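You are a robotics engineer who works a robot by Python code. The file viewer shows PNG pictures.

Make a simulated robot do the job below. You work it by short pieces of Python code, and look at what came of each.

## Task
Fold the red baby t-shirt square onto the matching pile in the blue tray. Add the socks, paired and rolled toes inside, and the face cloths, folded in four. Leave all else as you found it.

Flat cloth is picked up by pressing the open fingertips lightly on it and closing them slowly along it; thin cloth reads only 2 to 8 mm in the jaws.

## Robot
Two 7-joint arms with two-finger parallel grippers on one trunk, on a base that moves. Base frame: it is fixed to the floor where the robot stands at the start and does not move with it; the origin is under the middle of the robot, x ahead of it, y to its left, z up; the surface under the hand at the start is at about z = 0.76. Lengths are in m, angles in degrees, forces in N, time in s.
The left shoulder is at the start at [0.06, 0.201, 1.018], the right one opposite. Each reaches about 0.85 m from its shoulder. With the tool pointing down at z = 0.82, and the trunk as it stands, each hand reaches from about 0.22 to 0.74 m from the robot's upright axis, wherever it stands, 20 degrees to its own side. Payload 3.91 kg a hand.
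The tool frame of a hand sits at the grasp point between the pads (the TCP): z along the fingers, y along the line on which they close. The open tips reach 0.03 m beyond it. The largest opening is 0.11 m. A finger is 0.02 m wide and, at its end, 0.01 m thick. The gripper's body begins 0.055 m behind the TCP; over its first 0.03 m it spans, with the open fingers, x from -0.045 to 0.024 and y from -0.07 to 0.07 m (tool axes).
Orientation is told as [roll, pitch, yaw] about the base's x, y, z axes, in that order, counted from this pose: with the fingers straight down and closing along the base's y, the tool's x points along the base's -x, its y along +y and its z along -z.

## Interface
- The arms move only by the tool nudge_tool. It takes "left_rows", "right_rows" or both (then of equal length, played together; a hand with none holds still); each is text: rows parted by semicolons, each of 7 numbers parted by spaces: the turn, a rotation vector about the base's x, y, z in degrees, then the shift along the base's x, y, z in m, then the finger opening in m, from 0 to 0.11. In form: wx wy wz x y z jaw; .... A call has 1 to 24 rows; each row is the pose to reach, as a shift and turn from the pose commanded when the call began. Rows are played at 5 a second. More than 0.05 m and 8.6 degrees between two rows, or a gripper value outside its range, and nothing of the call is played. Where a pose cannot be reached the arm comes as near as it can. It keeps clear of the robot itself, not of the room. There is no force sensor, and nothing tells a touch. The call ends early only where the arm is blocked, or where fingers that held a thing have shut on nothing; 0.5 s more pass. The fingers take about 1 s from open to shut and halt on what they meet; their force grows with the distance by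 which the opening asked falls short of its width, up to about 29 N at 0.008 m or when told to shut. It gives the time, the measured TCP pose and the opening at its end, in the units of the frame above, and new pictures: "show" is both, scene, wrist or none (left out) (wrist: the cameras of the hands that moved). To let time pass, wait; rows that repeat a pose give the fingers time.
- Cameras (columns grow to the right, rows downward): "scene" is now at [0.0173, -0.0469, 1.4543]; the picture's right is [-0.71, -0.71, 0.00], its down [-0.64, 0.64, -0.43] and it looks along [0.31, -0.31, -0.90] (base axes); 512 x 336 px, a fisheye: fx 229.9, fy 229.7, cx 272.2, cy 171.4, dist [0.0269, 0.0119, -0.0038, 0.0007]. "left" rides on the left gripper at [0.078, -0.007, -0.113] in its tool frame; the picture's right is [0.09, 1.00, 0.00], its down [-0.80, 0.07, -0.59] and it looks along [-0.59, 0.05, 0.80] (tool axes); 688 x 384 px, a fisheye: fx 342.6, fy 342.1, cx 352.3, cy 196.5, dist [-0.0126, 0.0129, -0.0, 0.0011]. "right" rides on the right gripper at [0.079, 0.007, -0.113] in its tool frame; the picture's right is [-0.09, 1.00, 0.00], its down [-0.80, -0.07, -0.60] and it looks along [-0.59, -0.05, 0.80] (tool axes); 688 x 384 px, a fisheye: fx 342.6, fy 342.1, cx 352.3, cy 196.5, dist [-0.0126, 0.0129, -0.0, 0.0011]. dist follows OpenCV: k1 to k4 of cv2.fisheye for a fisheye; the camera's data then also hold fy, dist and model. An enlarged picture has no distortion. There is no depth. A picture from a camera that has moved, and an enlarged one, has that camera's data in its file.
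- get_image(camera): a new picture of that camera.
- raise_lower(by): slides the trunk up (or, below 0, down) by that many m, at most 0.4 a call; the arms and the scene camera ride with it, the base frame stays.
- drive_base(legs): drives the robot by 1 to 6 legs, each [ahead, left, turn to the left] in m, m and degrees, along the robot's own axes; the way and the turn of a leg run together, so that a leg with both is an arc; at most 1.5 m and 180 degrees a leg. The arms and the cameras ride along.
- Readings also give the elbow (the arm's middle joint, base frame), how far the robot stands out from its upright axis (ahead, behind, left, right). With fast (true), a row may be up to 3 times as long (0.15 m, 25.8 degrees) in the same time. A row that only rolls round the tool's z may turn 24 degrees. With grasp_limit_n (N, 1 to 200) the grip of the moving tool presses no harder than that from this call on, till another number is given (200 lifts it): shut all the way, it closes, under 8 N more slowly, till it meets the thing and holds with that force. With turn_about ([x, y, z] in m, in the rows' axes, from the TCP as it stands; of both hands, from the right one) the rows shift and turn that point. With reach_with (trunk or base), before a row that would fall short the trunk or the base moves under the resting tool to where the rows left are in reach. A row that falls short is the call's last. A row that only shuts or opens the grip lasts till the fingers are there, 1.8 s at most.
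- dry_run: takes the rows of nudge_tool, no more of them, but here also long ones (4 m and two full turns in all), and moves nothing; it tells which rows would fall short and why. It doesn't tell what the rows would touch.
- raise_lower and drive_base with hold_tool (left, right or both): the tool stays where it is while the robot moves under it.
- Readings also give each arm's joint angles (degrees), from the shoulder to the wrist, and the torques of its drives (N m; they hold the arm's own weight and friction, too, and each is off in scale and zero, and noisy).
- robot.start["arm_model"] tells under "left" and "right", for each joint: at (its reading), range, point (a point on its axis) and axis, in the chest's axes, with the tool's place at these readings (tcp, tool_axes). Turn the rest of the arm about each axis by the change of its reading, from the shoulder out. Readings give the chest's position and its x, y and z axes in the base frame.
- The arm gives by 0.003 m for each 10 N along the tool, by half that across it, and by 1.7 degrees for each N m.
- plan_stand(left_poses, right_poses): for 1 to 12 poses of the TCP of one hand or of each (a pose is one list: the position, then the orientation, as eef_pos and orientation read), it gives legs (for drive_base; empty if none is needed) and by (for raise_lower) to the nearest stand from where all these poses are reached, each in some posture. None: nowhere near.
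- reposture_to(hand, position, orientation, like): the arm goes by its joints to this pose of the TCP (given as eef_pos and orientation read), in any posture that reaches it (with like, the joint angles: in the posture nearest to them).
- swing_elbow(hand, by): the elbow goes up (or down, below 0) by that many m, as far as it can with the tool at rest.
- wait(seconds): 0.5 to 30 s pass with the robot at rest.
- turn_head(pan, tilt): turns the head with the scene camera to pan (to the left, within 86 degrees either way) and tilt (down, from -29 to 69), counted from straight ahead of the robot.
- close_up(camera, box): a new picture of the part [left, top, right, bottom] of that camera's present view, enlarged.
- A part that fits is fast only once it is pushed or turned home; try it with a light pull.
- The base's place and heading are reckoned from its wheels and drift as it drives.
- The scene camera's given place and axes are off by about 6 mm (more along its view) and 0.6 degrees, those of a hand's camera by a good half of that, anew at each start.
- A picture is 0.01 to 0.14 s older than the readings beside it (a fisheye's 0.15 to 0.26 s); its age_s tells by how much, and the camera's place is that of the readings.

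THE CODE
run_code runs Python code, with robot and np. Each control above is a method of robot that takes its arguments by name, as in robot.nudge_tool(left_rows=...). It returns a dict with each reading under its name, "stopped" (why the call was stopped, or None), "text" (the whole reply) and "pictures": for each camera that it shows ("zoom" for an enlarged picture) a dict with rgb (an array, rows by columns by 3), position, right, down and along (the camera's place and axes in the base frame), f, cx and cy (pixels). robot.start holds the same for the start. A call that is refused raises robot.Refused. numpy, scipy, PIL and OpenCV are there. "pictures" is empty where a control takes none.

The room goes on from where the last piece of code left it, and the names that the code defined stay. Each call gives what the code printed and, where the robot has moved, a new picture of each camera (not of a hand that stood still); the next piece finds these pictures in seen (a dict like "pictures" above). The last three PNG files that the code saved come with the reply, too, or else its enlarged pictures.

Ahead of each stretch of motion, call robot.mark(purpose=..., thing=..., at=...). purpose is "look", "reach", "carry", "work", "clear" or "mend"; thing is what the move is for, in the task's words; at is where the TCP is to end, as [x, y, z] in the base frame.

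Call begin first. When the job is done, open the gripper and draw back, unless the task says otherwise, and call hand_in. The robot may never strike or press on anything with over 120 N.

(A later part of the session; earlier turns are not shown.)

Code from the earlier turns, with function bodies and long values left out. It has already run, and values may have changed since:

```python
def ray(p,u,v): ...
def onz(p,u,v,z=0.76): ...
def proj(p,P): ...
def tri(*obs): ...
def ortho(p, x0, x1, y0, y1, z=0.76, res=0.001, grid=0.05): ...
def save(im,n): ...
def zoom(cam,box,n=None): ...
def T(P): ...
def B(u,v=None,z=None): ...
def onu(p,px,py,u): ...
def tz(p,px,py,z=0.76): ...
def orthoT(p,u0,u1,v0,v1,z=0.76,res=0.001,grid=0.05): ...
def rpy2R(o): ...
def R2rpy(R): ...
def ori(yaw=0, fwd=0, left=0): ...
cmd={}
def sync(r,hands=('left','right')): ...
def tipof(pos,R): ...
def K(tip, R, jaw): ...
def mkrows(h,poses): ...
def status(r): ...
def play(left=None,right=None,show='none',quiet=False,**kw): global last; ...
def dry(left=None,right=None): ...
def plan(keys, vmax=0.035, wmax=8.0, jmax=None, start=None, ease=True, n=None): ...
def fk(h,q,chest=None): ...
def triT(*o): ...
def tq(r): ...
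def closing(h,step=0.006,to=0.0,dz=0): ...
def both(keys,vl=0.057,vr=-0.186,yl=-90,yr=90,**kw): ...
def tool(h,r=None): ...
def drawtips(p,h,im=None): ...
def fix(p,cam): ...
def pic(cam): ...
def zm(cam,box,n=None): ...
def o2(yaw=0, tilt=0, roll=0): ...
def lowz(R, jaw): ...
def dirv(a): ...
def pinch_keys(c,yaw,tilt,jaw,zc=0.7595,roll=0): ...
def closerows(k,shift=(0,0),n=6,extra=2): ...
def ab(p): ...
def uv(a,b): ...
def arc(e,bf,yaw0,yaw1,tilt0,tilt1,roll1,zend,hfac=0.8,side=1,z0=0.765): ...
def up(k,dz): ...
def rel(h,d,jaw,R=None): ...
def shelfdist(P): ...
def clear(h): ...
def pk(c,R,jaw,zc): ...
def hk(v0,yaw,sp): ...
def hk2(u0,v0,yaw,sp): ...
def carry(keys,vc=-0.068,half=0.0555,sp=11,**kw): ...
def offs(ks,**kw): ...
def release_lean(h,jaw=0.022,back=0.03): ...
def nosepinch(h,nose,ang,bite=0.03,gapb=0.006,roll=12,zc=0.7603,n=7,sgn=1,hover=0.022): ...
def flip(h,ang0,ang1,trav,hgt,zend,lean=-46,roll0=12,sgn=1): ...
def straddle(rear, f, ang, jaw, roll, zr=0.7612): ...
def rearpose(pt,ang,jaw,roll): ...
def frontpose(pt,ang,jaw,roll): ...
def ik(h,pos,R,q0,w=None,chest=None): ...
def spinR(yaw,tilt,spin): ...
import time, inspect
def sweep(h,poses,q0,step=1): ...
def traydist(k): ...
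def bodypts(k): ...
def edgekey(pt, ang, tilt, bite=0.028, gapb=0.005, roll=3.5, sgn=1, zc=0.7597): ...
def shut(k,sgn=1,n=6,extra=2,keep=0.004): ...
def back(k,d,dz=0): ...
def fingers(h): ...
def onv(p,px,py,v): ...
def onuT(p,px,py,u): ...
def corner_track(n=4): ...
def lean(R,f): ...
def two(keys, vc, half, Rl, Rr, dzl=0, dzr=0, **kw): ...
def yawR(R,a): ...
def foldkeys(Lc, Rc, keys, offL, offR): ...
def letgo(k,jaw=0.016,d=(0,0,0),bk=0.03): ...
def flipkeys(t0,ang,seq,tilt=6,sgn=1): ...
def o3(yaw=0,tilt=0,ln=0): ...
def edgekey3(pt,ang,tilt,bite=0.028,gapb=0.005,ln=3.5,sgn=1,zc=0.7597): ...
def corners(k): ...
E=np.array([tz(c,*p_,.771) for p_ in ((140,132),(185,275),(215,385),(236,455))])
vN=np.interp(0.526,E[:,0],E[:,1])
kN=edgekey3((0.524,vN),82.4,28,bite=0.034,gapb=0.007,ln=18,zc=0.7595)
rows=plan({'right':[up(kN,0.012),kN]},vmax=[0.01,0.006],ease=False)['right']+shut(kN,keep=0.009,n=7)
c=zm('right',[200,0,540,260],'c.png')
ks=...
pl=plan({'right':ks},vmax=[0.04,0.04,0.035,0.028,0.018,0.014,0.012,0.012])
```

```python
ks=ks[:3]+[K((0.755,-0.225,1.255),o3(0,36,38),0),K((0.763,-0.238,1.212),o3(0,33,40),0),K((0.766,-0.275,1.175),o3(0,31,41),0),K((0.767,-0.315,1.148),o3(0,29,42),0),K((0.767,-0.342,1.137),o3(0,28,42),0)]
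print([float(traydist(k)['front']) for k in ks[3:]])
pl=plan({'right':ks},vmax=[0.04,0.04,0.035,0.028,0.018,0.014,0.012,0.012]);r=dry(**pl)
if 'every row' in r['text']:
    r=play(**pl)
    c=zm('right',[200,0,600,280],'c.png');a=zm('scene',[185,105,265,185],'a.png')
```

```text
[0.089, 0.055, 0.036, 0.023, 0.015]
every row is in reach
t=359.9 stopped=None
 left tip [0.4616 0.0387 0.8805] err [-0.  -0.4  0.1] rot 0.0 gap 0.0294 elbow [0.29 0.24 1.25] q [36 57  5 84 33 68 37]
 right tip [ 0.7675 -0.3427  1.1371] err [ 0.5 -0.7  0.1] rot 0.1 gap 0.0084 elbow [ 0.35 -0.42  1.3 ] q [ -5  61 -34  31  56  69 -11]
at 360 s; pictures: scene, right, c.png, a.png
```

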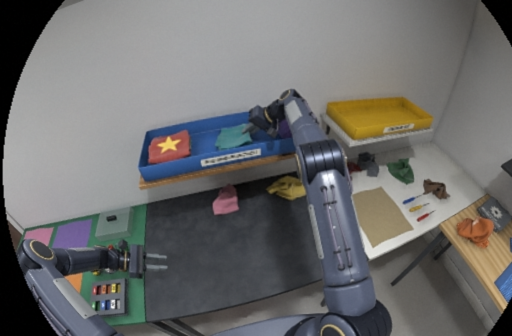

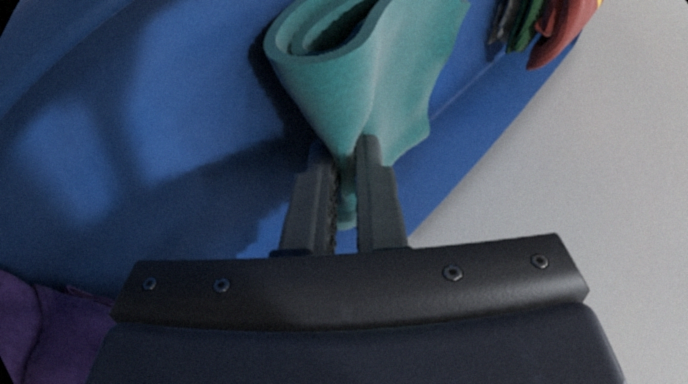

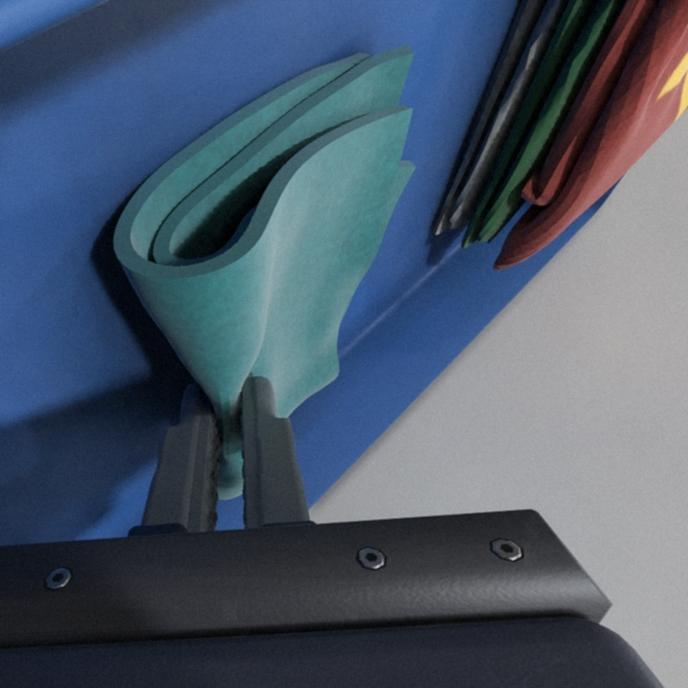

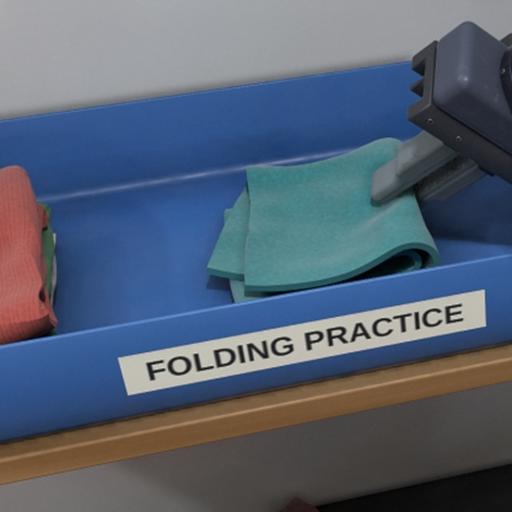

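```python
robot.mark(purpose='clear',thing='folded teal face cloth',at=B(0.71,-0.33,1.23).tolist())
k=cmd['right'];rows=letgo(k,jaw=0.026,bk=0.03,d=(0.008,0,0.006))
t1=tipof(*rows[-1][:2])
rows+=plan({'right':[K(t1+[-0.012,0.005,0.03],o3(0,28,28),0.034),K((0.725,-0.33,1.215),o3(0,28,10),0.036)]},start={'right':rows[-1]},vmax=0.018,ease=False)['right']
print(min(float(traydist(k)['front']) for k in rows));r=dry(right=rows)
if 'every row' in r['text']:
    r=play(right=rows)
    c=zm('right',[230,0,560,240],'c.png');a=zm('scene',[200,105,265,170],'a.png')
```

```text
0.018
every row is in reach
t=362.5 stopped=None
 left tip [0.4617 0.039  0.8804] err [ 0.  -0.1  0. ] rot 0.0 gap 0.0294 elbow [0.29 0.24 1.25] q [36 57  5 84 33 68 37]
 right tip [ 0.7257 -0.3304  1.2152] err [ 0.8 -0.3  0.2] rot 0.2 gap 0.0342 elbow [ 0.31 -0.34  1.36] q [-25  56 -54  32  35  75  -4]
at 362 s; pictures: scene, right, c.png, a.png
```

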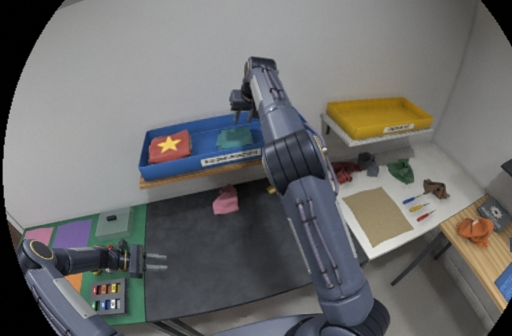

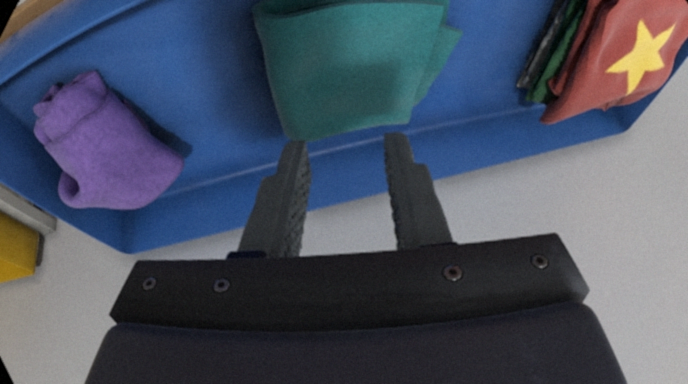

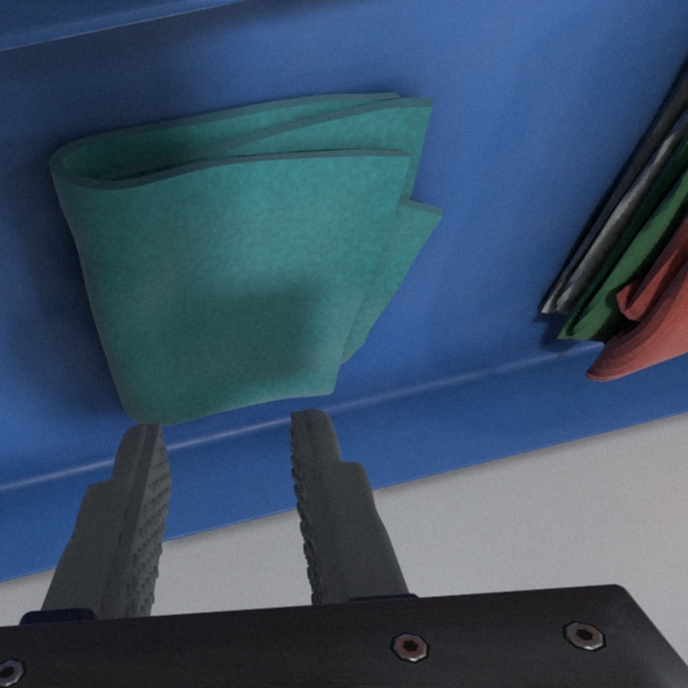

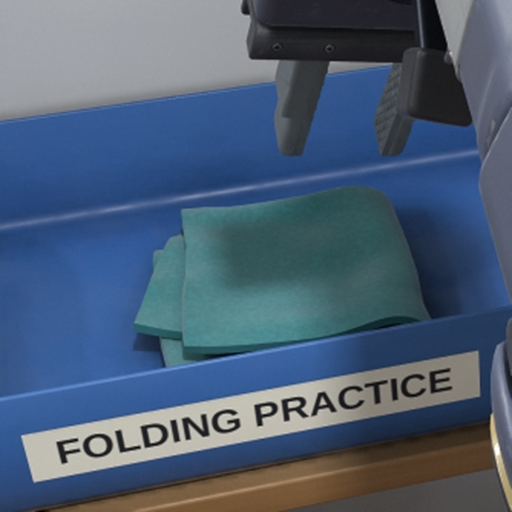

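```python
for n,pc,pa in (('3',(442,211),(135,325)),('4',(409,153),(184,347)),('far4',(334,392),(182,210))):
    X,e=triT((c,*pc),(a,*pa));print(n,X.round(4),e)
for n,p_,z in (('1',(398,98),1.109),('2',(431,105),1.114),('3',(442,213),1.12),('4',(409,157),1.126),('nose near',(50,160),1.118),('nose far',(135,418),1.12),('far',(334,392),1.128)): print(n,tz(c,*p_,z).round(4))
```

```text
3 [ 0.7373 -0.2287  1.1297] [0.0032, 0.0032]
4 [ 0.7097 -0.2481  1.1323] [0.0029, 0.0029]
far4 [ 0.8313 -0.2646  1.1309] [0.0024, 0.0024]
1 [ 0.703  -0.2472  1.109 ]
2 [ 0.7046 -0.2372  1.114 ]
3 [ 0.7427 -0.2257  1.12  ]
4 [ 0.7128 -0.2474  1.126 ]
nose near [ 0.6941 -0.3642  1.118 ]
nose far [ 0.8261 -0.3701  1.12  ]
far [ 0.8314 -0.2649  1.128 ]
at 362 s; pictures: none, as the robot has not moved
```

```python
robot.mark(purpose='mend',thing='teal face cloth: draw the slid corner back in line',at=B(0.725,-0.243,1.17).tolist())
r=robot.drive_base(legs=[[0.10,0,0]],hold_tool='right');last=r;sync(r);print(r['stopped']);status(r);print(T(np.array(r['chest position'])))
pl=plan({'right':[K((0.725,-0.28,1.19),o2(-40,12,4),0.05),K((0.722,-0.243,1.155),o2(-70,0,3),0.052)]},vmax=0.02);r=dry(**pl)
if 'every row' in r['text']:
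    r=play(**pl)
    c=zm('right',[200,20,500,290],'c.png')
```

```text
None
t=365.4 stopped=None
 left tip [0.5598 0.038  0.8804] err [0. 0. 0.] rot 0.0 gap 0.0294 elbow [0.39 0.24 1.25] q [36 57  5 84 33 68 37]
 right tip [ 0.7233 -0.3305  1.2151] err [0. 0. 0.] rot 0.0 gap 0.0342 elbow [ 0.3  -0.33  1.44] q [-46  40 -61  68  29  61 -10]
[ 0.0964 -0.1797  1.1387]
every row is in reach
t=368.9 stopped=None
 left tip [0.5597 0.0381 0.8804] err [-0.1  0.1  0. ] rot 0.0 gap 0.0294 elbow [0.39 0.24 1.25] q [36 57  5 84 33 68 37]
 right tip [ 0.722  -0.243   1.1548] err [-0.   0.1 -0.2] rot 0.2 gap 0.0504 elbow [ 0.4  -0.26  1.34] q [-36  65 -64  33  36  97  73]
at 369 s; pictures: scene, right, left, c.png
```

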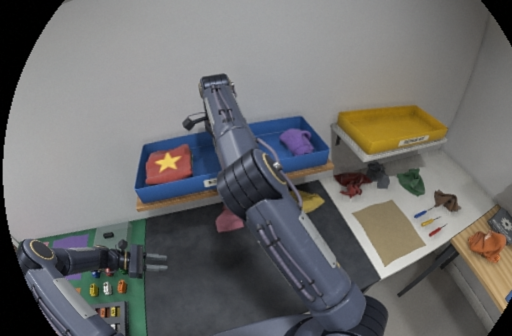

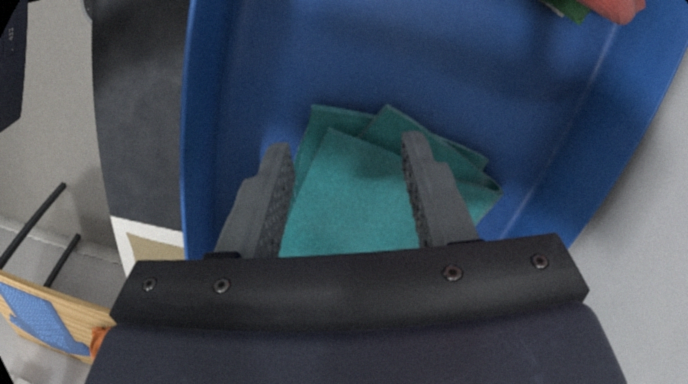

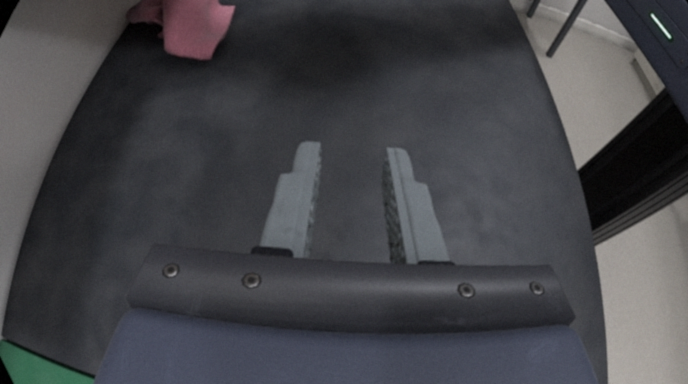

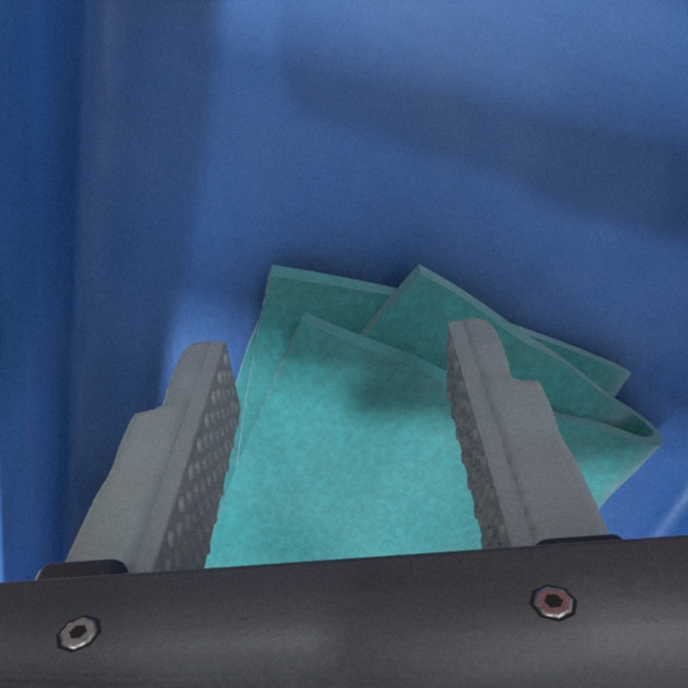

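```python
for n,p_,z in (('2',(271,277),1.113),('3',(417,275),1.121),('3 edge',(362,334),1.121),('3 end',(510,333),1.121),('4',(302,322),1.127),('4 end',(440,380),1.127),('2 end',(392,298),1.113),('2 near',(240,375),1.113),('f top',(660,440),1.125),('f bot',(630,374),1.111)): print(n,tz(c,*p_,z).round(4))
a=zm('scene',[140,125,230,215],'a.png')
```

```text
2 [ 0.7036 -0.2419  1.113 ]
3 [ 0.7426 -0.2283  1.121 ]
3 edge [ 0.7326 -0.2494  1.121 ]
3 end [ 0.7755 -0.2388  1.121 ]
4 [ 0.714 -0.247  1.127]
4 end [ 0.7583 -0.2558  1.127 ]
2 end [ 0.7397 -0.2397  1.113 ]
2 near [ 0.7003 -0.2761  1.113 ]
f top [ 0.8386 -0.2617  1.125 ]
f bot [ 0.8254 -0.2473  1.111 ]
at 369 s; pictures: a.png
```

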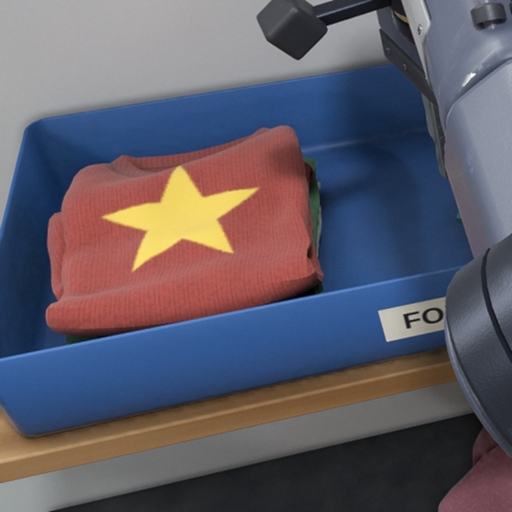

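```python
pt=np.array([0.738,-0.2385])+0.003*dirv(75)[:2]
k3=edgekey3(pt,-15,0,bite=0.023,gapb=0.005,ln=3,zc=1.1125);print(corners(k3))
pl=plan({'right':[up(k3,0.022),up(k3,0.003)]},vmax=[0.012,0.006]);r=dry(**pl)
if 'every row' in r['text']:
    r=play(**pl)
    c=zm('right',[230,30,470,250],'c.png')
```

```text
[[0.7365, -0.2246, 1.1128], [0.7636, -0.2319, 1.1143]]
every row is in reach
t=371.6 stopped=None
 left tip [0.5597 0.0381 0.8803] err [-0.1  0.1 -0.1] rot 0.0 gap 0.0294 elbow [0.39 0.24 1.25] q [36 57  5 84 33 68 37]
 right tip [ 0.7473 -0.2379  1.1165] err [-0.3 -0.  -0. ] rot 0.2 gap 0.0288 elbow [ 0.42 -0.26  1.3 ] q [-32  72 -69  25  42  97 109]
at 372 s; pictures: scene, right, c.png
```

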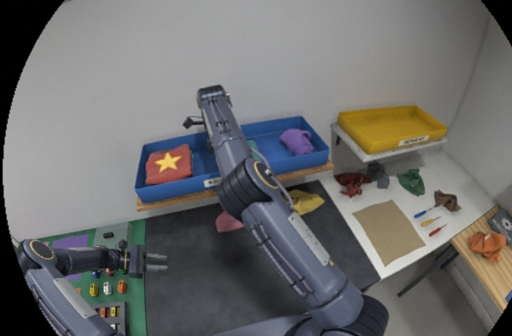

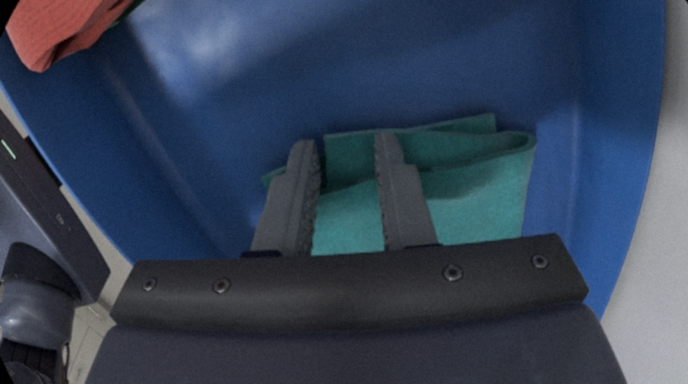

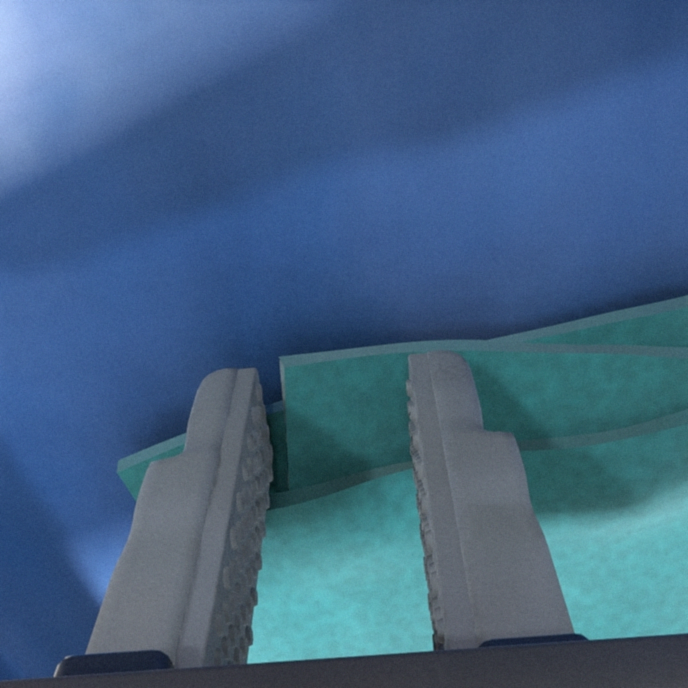

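```python
k3=up(k3,-0.001)
r=play(right=[up(k3,0.002),k3]+shut(k3,n=6,keep=0.004))
c=zm('right',[230,30,470,250],'c.png')
```

```text
t=373.8 stopped=None
 left tip [0.5596 0.038  0.8804] err [-0.2  0.1  0. ] rot 0.0 gap 0.0294 elbow [0.39 0.24 1.25] q [36 57  5 84 33 68 37]
 right tip [ 0.7566 -0.2412  1.1138] err [-0.5 -0.6  0.8] rot 0.2 gap 0.0060 elbow [ 0.44 -0.28  1.28] q [-28  73 -68  18  42 100 112]
at 374 s; pictures: scene, right, c.png
```

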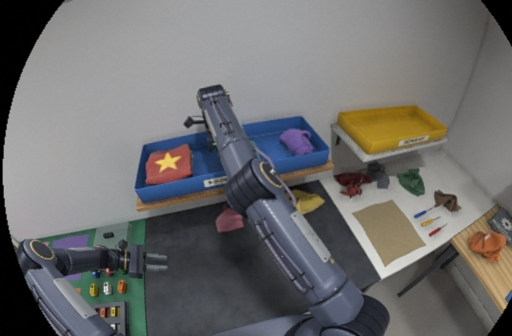

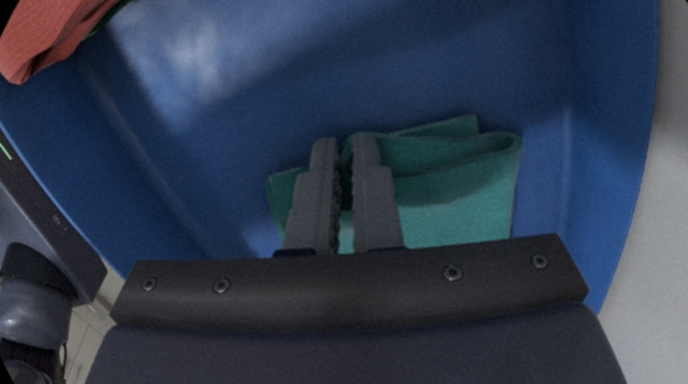

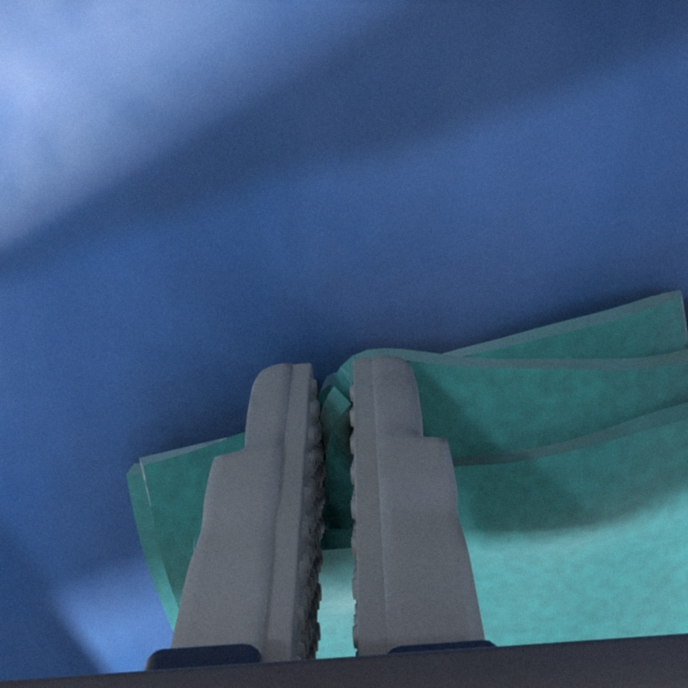

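```python
t1=tipof(*cmd['right'][:2])
ks=[K(t1+[-0.003,0,0.012],o3(-103,0,6),0),K(t1+[-0.016,-0.002,0.016],o3(-97,0,10),0),K(t1+[-0.028,-0.004,0.012],o3(-92,0,10),0)]
r=play(**plan({'right':ks},vmax=0.006))
c=zm('right',[230,30,530,290],'c.png')
```

```text
t=375.8 stopped=None
 left tip [0.5596 0.038  0.8804] err [-0.2  0.1  0. ] rot 0.0 gap 0.0294 elbow [0.39 0.24 1.25] q [36 57  5 84 33 68 37]
 right tip [ 0.7288 -0.2451  1.1245] err [-0.3 -0.5 -0.6] rot 0.1 gap 0.0040 elbow [ 0.37 -0.23  1.35] q [-44  65 -70  49  38  82  90]
at 376 s; pictures: scene, right, c.png
```

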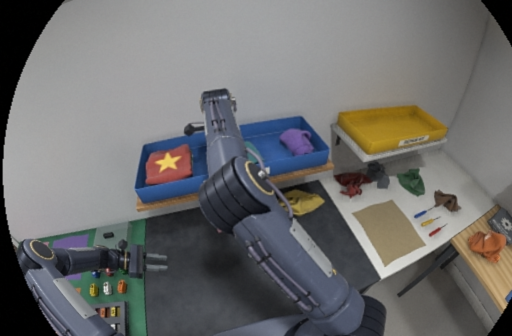

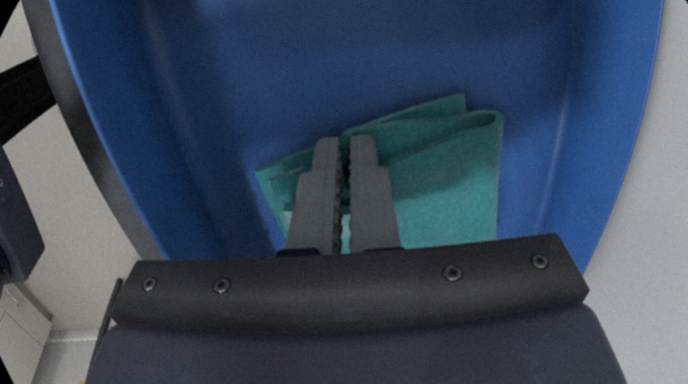

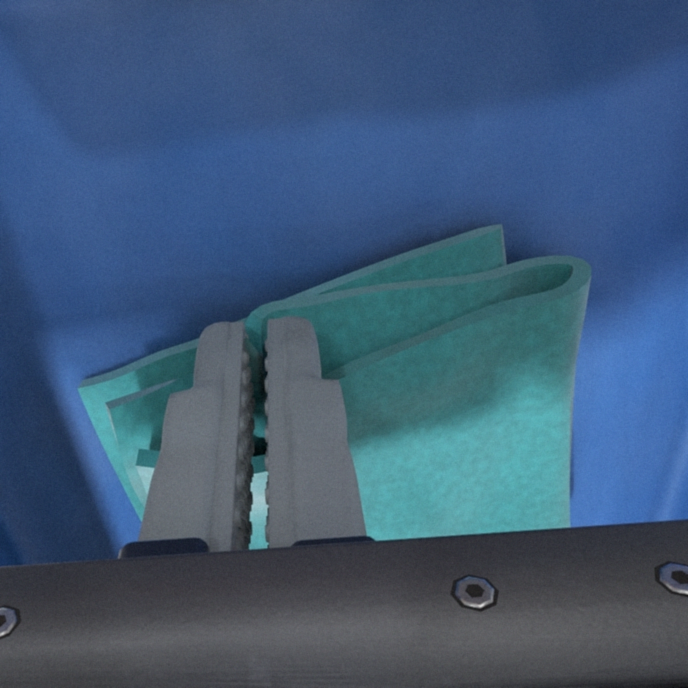

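```python
for n,p_,z in (('1',(78,387),1.1085),('2',(106,405),1.113),('4',(137,465),1.131),('f top',(592,272),1.126),('f bot',(502,228),1.111),('far side',(570,520),1.122)): print(n,tz(c,*p_,z).round(4))
print(tipof(*cmd['right'][:2]))
```

```text
1 [ 0.6816 -0.2535  1.1085]
2 [ 0.688  -0.2579  1.113 ]
4 [ 0.6941 -0.266   1.131 ]
f top [ 0.8135 -0.2397  1.126 ]
f bot [ 0.7965 -0.2305  1.111 ]
far side [ 0.8246 -0.3316  1.122 ]
[ 0.7291 -0.2445  1.1251]
at 376 s; pictures: none, as the robot has not moved
```

```python
w=zm('right',[40,0,300,260],'a.png')
pr_=pic('right')
print('rim',[tz(pr_,*p_,1.168).round(3).tolist() for p_ in ((58,10),(85,110),(150,240))])
```

```text
rim [[0.647, -0.149, 1.168], [0.644, -0.183, 1.168], [0.644, -0.239, 1.168]]
at 376 s; pictures: a.png
```

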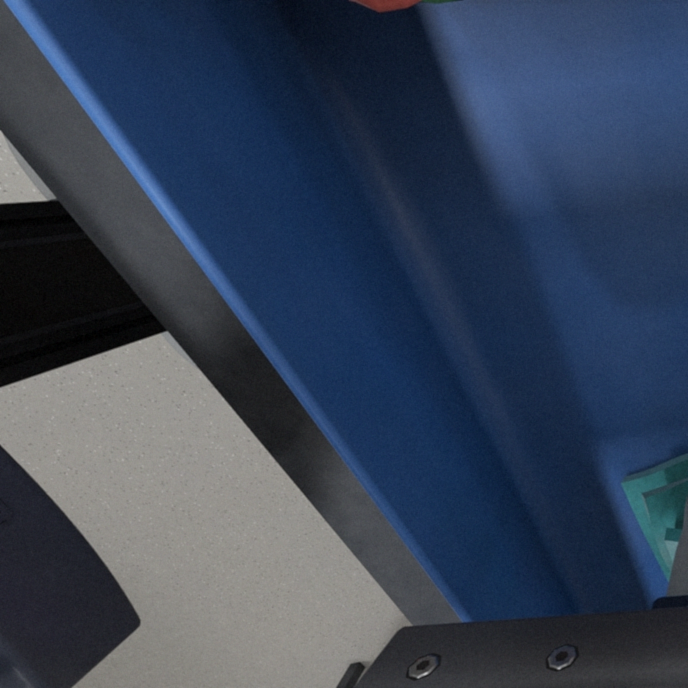

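```python
print([tz(w,*p_,1.106).round(3).tolist() for p_ in ((395,200),(490,410),(560,590))],[tz(w,*p_,1.168).round(3).tolist() for p_ in ((150,180),(330,440),(470,620))])
ks=[K((0.716,-0.215,1.124),o3(-98,0,0),0),K((0.701,-0.20,1.123),o3(-100,0,-8),0)]
print([{n:float(v) for n,v in traydist(k).items()} for k in ks])
pl=plan({'right':ks},vmax=0.008);r=dry(**pl)
```

```text
[[0.651, -0.164, 1.106], [0.649, -0.22, 1.106], [0.643, -0.299, 1.106]] [[0.647, -0.158, 1.168], [0.646, -0.199, 1.168], [0.647, -0.251, 1.168]]
[{'front': 0.039, 'right': 0.293, 'back': 0.095, 'floor': 0.104, 'wall': 0.106}, {'front': 0.044, 'right': 0.303, 'back': 0.094, 'floor': 0.092, 'wall': 0.102}]
every row is in reach
at 376 s; pictures: scene
```

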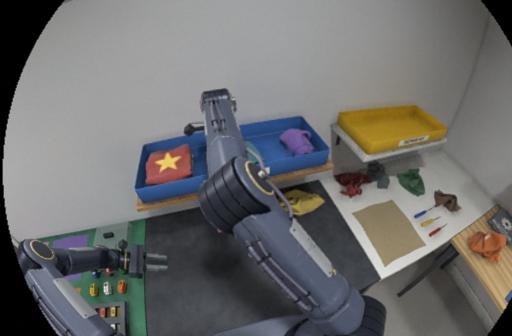

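```python
ks=[K((0.714,-0.214,1.124),o3(-98,0,0),0),K((0.697,-0.200,1.123),o3(-99,0,-10),0),K((0.677,-0.199,1.123),o3(-96,0,-16),0)]
pl=plan({'right':ks},vmax=[0.008,0.008,0.005]);r=dry(**pl)
if 'every row' in r['text']:
    r=play(**pl)
    c=zm('right',[230,20,560,290],'c.png')
```

```text
every row is in reach
t=378.8 stopped=None
 left tip [0.5597 0.0382 0.8804] err [-0.1  0.2  0. ] rot 0.0 gap 0.0294 elbow [0.39 0.24 1.25] q [36 57  5 84 33 68 37]
 right tip [ 0.6757 -0.1998  1.1224] err [-1.5 -0.8 -0.5] rot 0.4 gap 0.0034 elbow [ 0.44 -0.3   1.29] q [-24  70 -13  16   0 115 116]
at 379 s; pictures: scene, right, c.png
```

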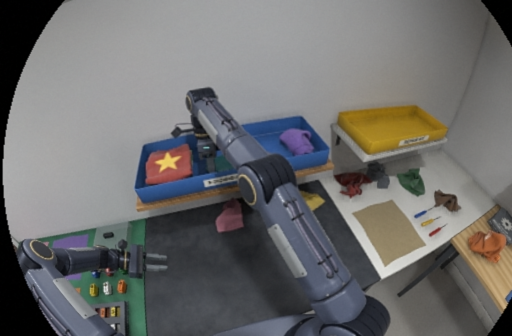

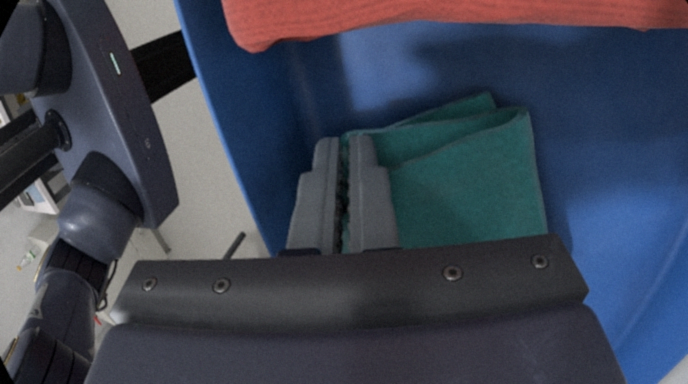

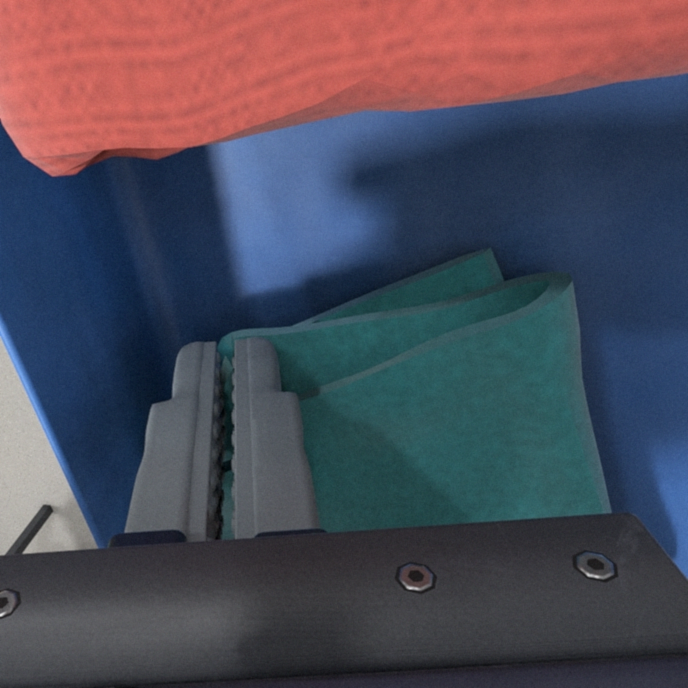

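```python
for n,p_,z in (('f top',(573,280),1.126),('f bot',(492,252),1.111),('far side',(608,510),1.122),('bot edge',(330,314),1.112),('4 edge',(310,400),1.13)): print(n,tz(c,*p_,z).round(4))
a=zm('scene',[180,125,250,195],'a.png')
```

```text
f top [ 0.7585 -0.1797  1.126 ]
f bot [ 0.7438 -0.1774  1.111 ]
far side [ 0.7756 -0.2475  1.122 ]
bot edge [ 0.7045 -0.1897  1.112 ]
4 edge [ 0.7003 -0.2054  1.13  ]
at 379 s; pictures: a.png
```

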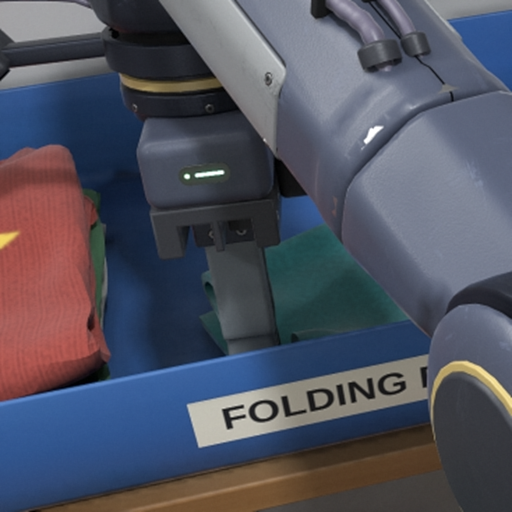

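```python
robot.mark(purpose='mend',thing='teal face cloth: lift out to fold it anew',at=B(0.47,-0.29,1.40).tolist())
kr=[K((0.69,-0.222,1.18),o3(-94,0,2),0),K((0.675,-0.262,1.26),o3(-92,0,20),0),K((0.59,-0.285,1.36),o3(-90,0,18),0),K((0.49,-0.29,1.41),o3(-90,0,0),0),K((0.465,-0.29,1.37),o3(-90,0,-10),0)]
kl=[K((0.55,0.03,0.89),o2(90,-63),0.03),K((0.50,0.0,0.95),o2(90,-70),0.032),K((0.48,-0.04,1.05),o2(90,-78),0.034),K((0.48,-0.08,1.14),o2(90,-85),0.036),K((0.48,-0.10,1.17),o2(90,-88),0.036)]
pl=plan({'right':kr,'left':kl},vmax=[0.016,0.022,0.028,0.026,0.018]);print(len(pl['right']));r=dry(**pl)
if 'every row' in r['text']:
    r=play(**pl)
    time.sleep(2)
    a=zm('scene',[130,160,290,320],'a.png')
```

```text
21
right hand would fall short: row 17, 18, 19, 20, 21 (row 17: joint 6 at its end (1 is at the shoulder); short by 0.022 m and 4.0 degrees; no clear posture reaches the last pose from here; it does with the base 0.318 m ahead and 0.318 to the left; it does with the tool turned by [9.0, -12.0, -2.0] degrees about the base axes; with reach_with the robot looks for a place from which the rows are in reach)
at 379 s; pictures: scene
```

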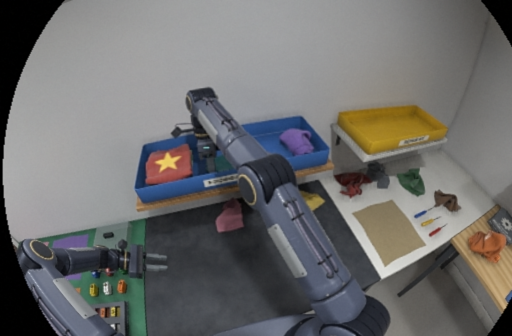

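```python
kr=[K((0.69,-0.222,1.18),o3(-94,0,2),0),K((0.675,-0.262,1.26),o3(-92,0,20),0),K((0.59,-0.285,1.35),o3(-90,0,22),0),K((0.47,-0.29,1.39),o3(-90,0,17),0),K((0.45,-0.29,1.30),o3(-90,0,0),0),K((0.47,-0.29,1.15),o3(-90,0,-12),0)]
kl=[K((0.555,0.035,0.885),o2(90,-63),0.03),K((0.53,0.02,0.90),o2(90,-67),0.032),K((0.50,-0.01,0.92),o2(90,-73),0.034),K((0.49,-0.04,0.935),o2(90,-80),0.036),K((0.48,-0.07,0.945),o2(90,-85),0.036),K((0.48,-0.10,0.95),o2(90,-88),0.036)]
pl=plan({'right':kr,'left':kl},vmax=[0.016,0.022,0.028,0.026,0.026,0.026]);print(len(pl['right']));r=dry(**pl)
if 'every row' in r['text']:
    r=play(**pl)
    time.sleep(2.3)
    a=zm('scene',[150,170,290,310],'a.png')
```

```text
28
every row is in reach
t=386.3 stopped=None
 left tip [ 0.4793 -0.0996  0.9503] err [-0.6  0.4  0.3] rot 0.2 gap 0.0354 elbow [0.38 0.26 1.23] q [ 42  61  17 107  47  64  21]
 right tip [ 0.4696 -0.2913  1.1497] err [-0.6 -1.3 -0.2] rot 0.3 gap 0.0028 elbow [ 0.24 -0.42  1.46] q [-42  21 -22  94  -7  85 114]
at 389 s; pictures: scene, right, left, a.png
```

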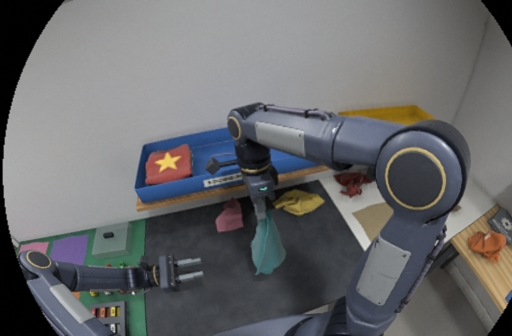

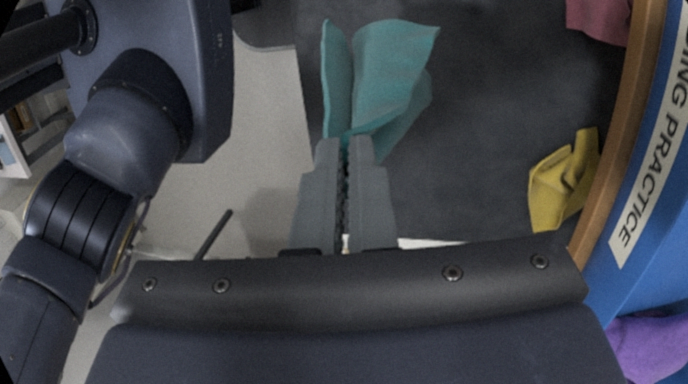

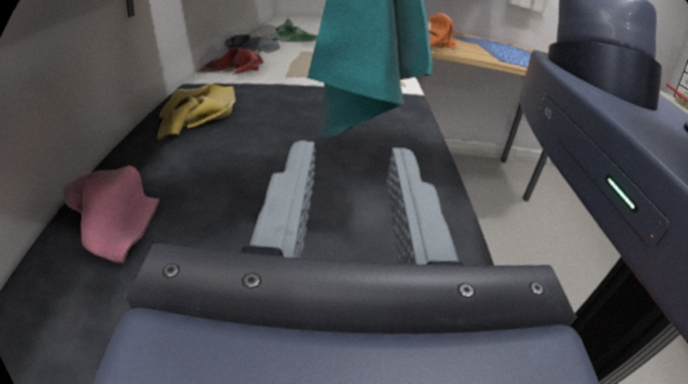

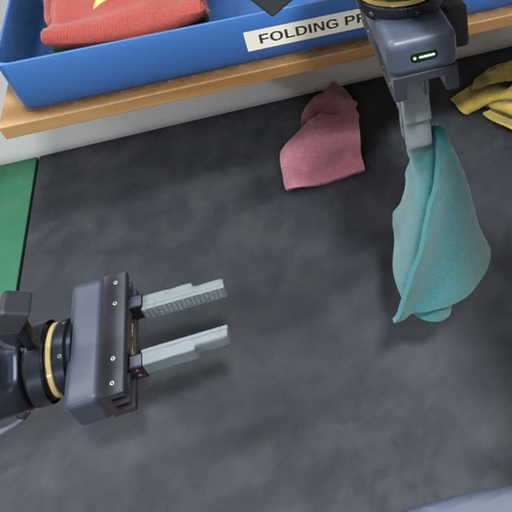

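```python
a=zm('scene',[230,195,315,280],'a.png');b=zm('left',[285,0,455,150],'b.png');c=zm('right',[290,5,460,175],'c.png')
```

```text
at 392 s; pictures: a.png, b.png, c.png
```

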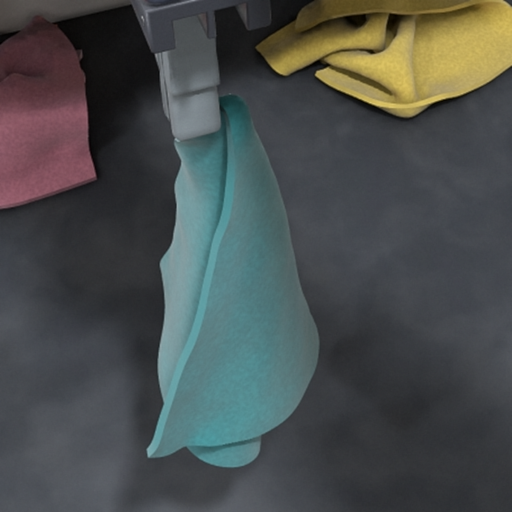

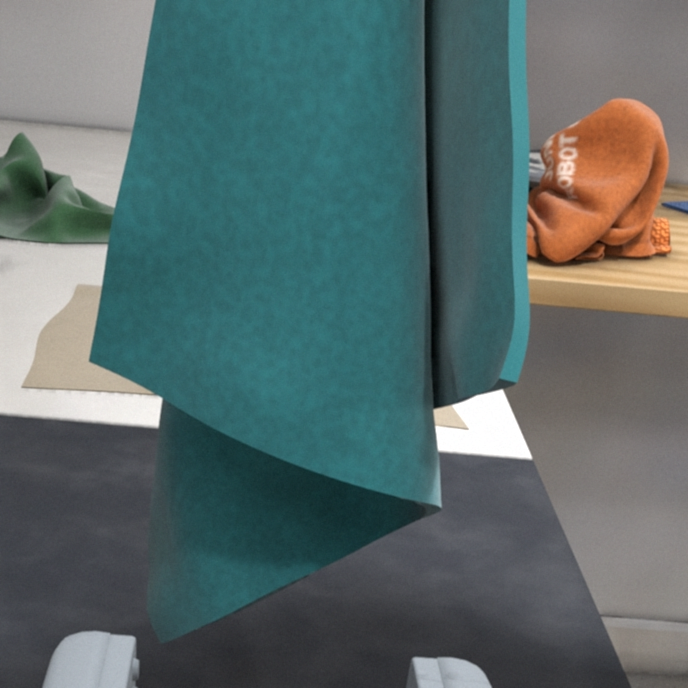

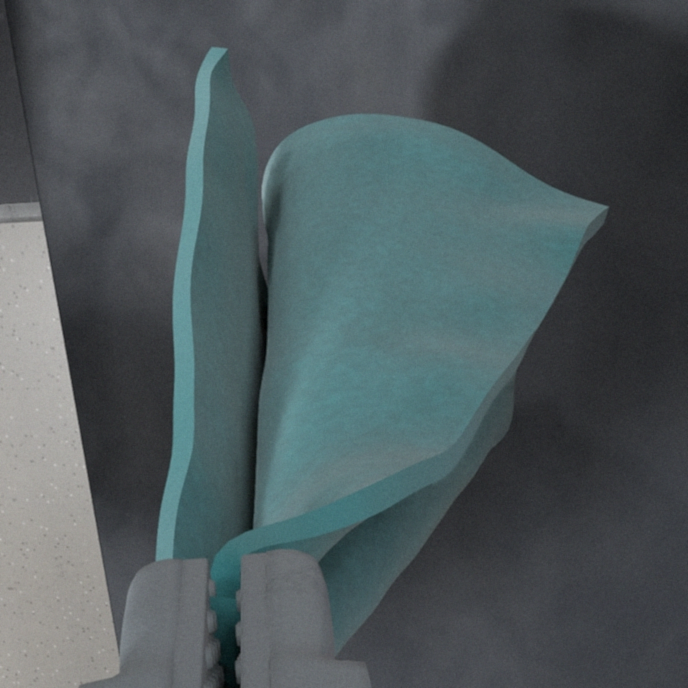

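```python
D,e=triT((a,161,260),(b,90,360),(c,608,207));print(D,e)
print('B',triT((a,148,457),(b,516,380),(c,215,50)))
print('flute',triT((b,441,509),(c,268,180)),'low',triT((b,162,641),(c,512,420)))
print('lower edge',tz(c,480,150,D[2]-0.02),onv(b,270,458,D[1]+0.008),'AD',onv(b,155,0,D[1]-0.01))
```

```text
[ 0.529  -0.2855  0.939 ] [0.0059, 0.0037, 0.0028]
B (array([ 0.4239, -0.2456,  0.9512]), [0.0042, 0.0013, 0.0046])
flute (array([ 0.4282, -0.2804,  0.9052]), [0.0008, 0.0008]) low (array([ 0.5066, -0.3999,  0.788 ]), [0.0054, 0.0054])
lower edge [ 0.4914 -0.2734  0.919 ] [ 0.4778 -0.2775  0.9167] AD [ 0.5126 -0.2955  1.0145]
at 392 s; pictures: none, as the robot has not moved
```

```python
robot.mark(purpose='reach',thing='teal face cloth, second corner',at=B(0.473,-0.24,0.95).tolist())
pl=plan({'right':[K((0.48,-0.31,1.15),o3(0,0,-12),0)],'left':[K((0.474,-0.205,0.949),o2(88,-90),0.034)]},wmax=6.5);r=dry(**pl)
if 'every row' in r['text']:
    r=play(**pl);time.sleep(2.3)
    a=zm('scene',[210,210,290,290],'a.png');b=zm('left',[270,20,440,190],'b.png')
```

```text
every row is in reach
t=396.1 stopped=None
 left tip [ 0.4739 -0.2047  0.9494] err [-0.1  0.3  0.4] rot 0.1 gap 0.0354 elbow [0.42 0.22 1.19] q [ 34  70  24 109  55  52  16]
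 right tip [ 0.4791 -0.3109  1.1503] err [-0.9 -0.8  0.3] rot 0.1 gap 0.0028 elbow [ 0.23 -0.44  1.46] q [-37  17  -7  99 -26  82  37]
at 399 s; pictures: scene, right, left, a.png, b.png
```

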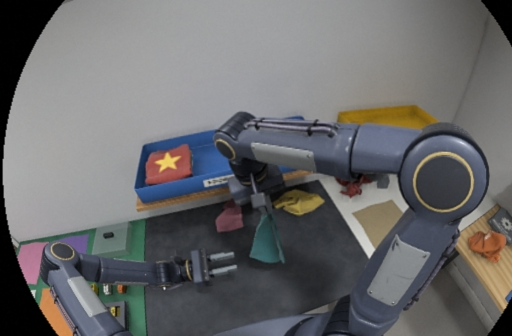

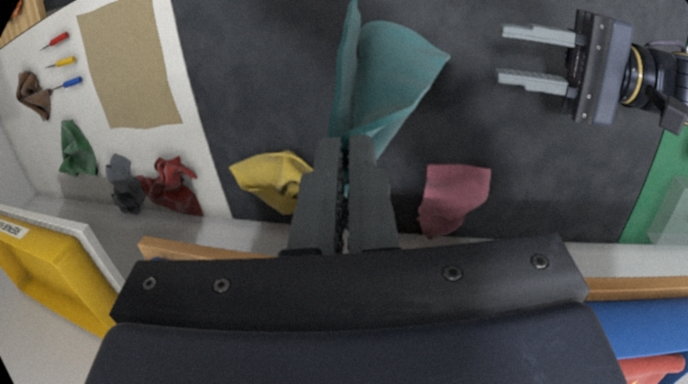

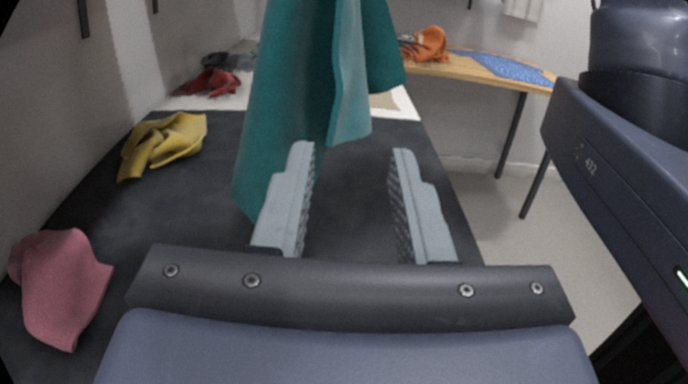

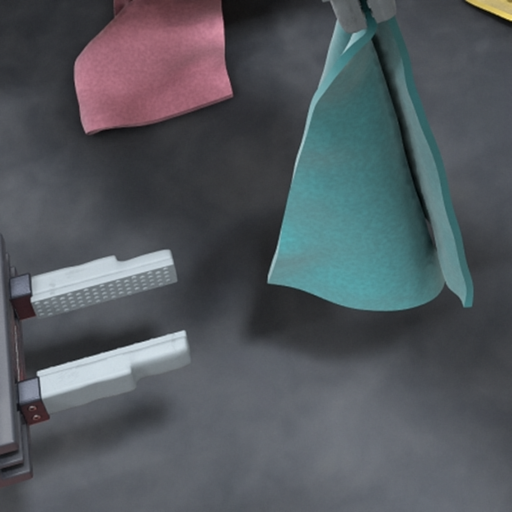

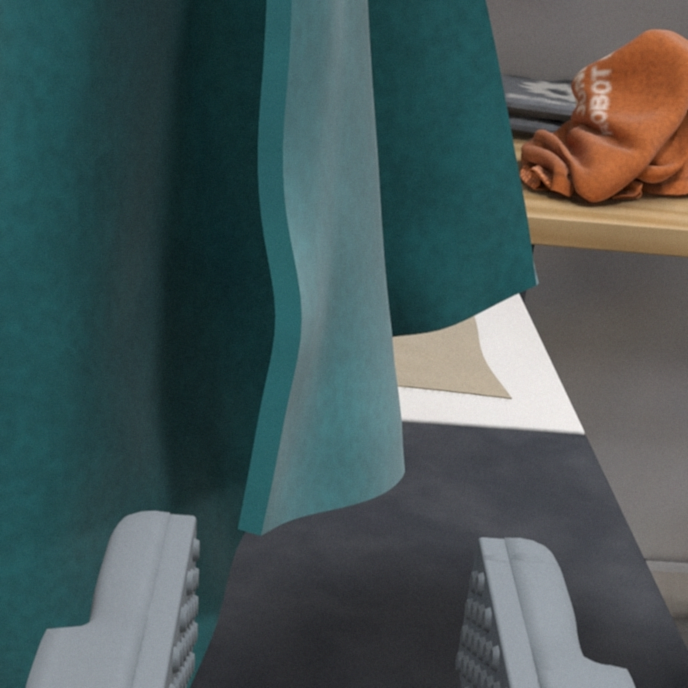

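```python
pr_=pic('right')
D,e=triT((a,270,283),(b,250,532),(pr_,450,57));print(D,e, triT((a,270,283),(b,250,532)))
R_=o2(84,-90);zv=T(R_[:,2])
tgt=D+zv*0.02+[0,0,0.010]
rows=plan({'left':[K(tgt-zv*0.02,R_,0.03),K(tgt,R_,0.024)]},vmax=0.012)['left']
r=play(left=rows)
b=zm('left',[270,70,440,240],'b.png');a=zm('scene',[225,230,285,290],'a.png')
```

```text
[ 0.4845 -0.2543  0.9314] [0.0017, 0.0014, 0.0015] (array([ 0.4847, -0.2559,  0.9304]), [0.0011, 0.0011])
t=401.9 stopped=None
 left tip [ 0.4826 -0.2735  0.9411] err [ 0.1  0.7 -0.3] rot 0.3 gap 0.0254 elbow [0.45 0.17 1.16] q [ 25  77  26 103  57  48  18]
 right tip [ 0.4794 -0.3108  1.15  ] err [-0.6 -0.8 -0. ] rot 0.1 gap 0.0028 elbow [ 0.23 -0.44  1.46] q [-38  17  -7  99 -26  82  38]
at 402 s; pictures: scene, left, b.png, a.png
```

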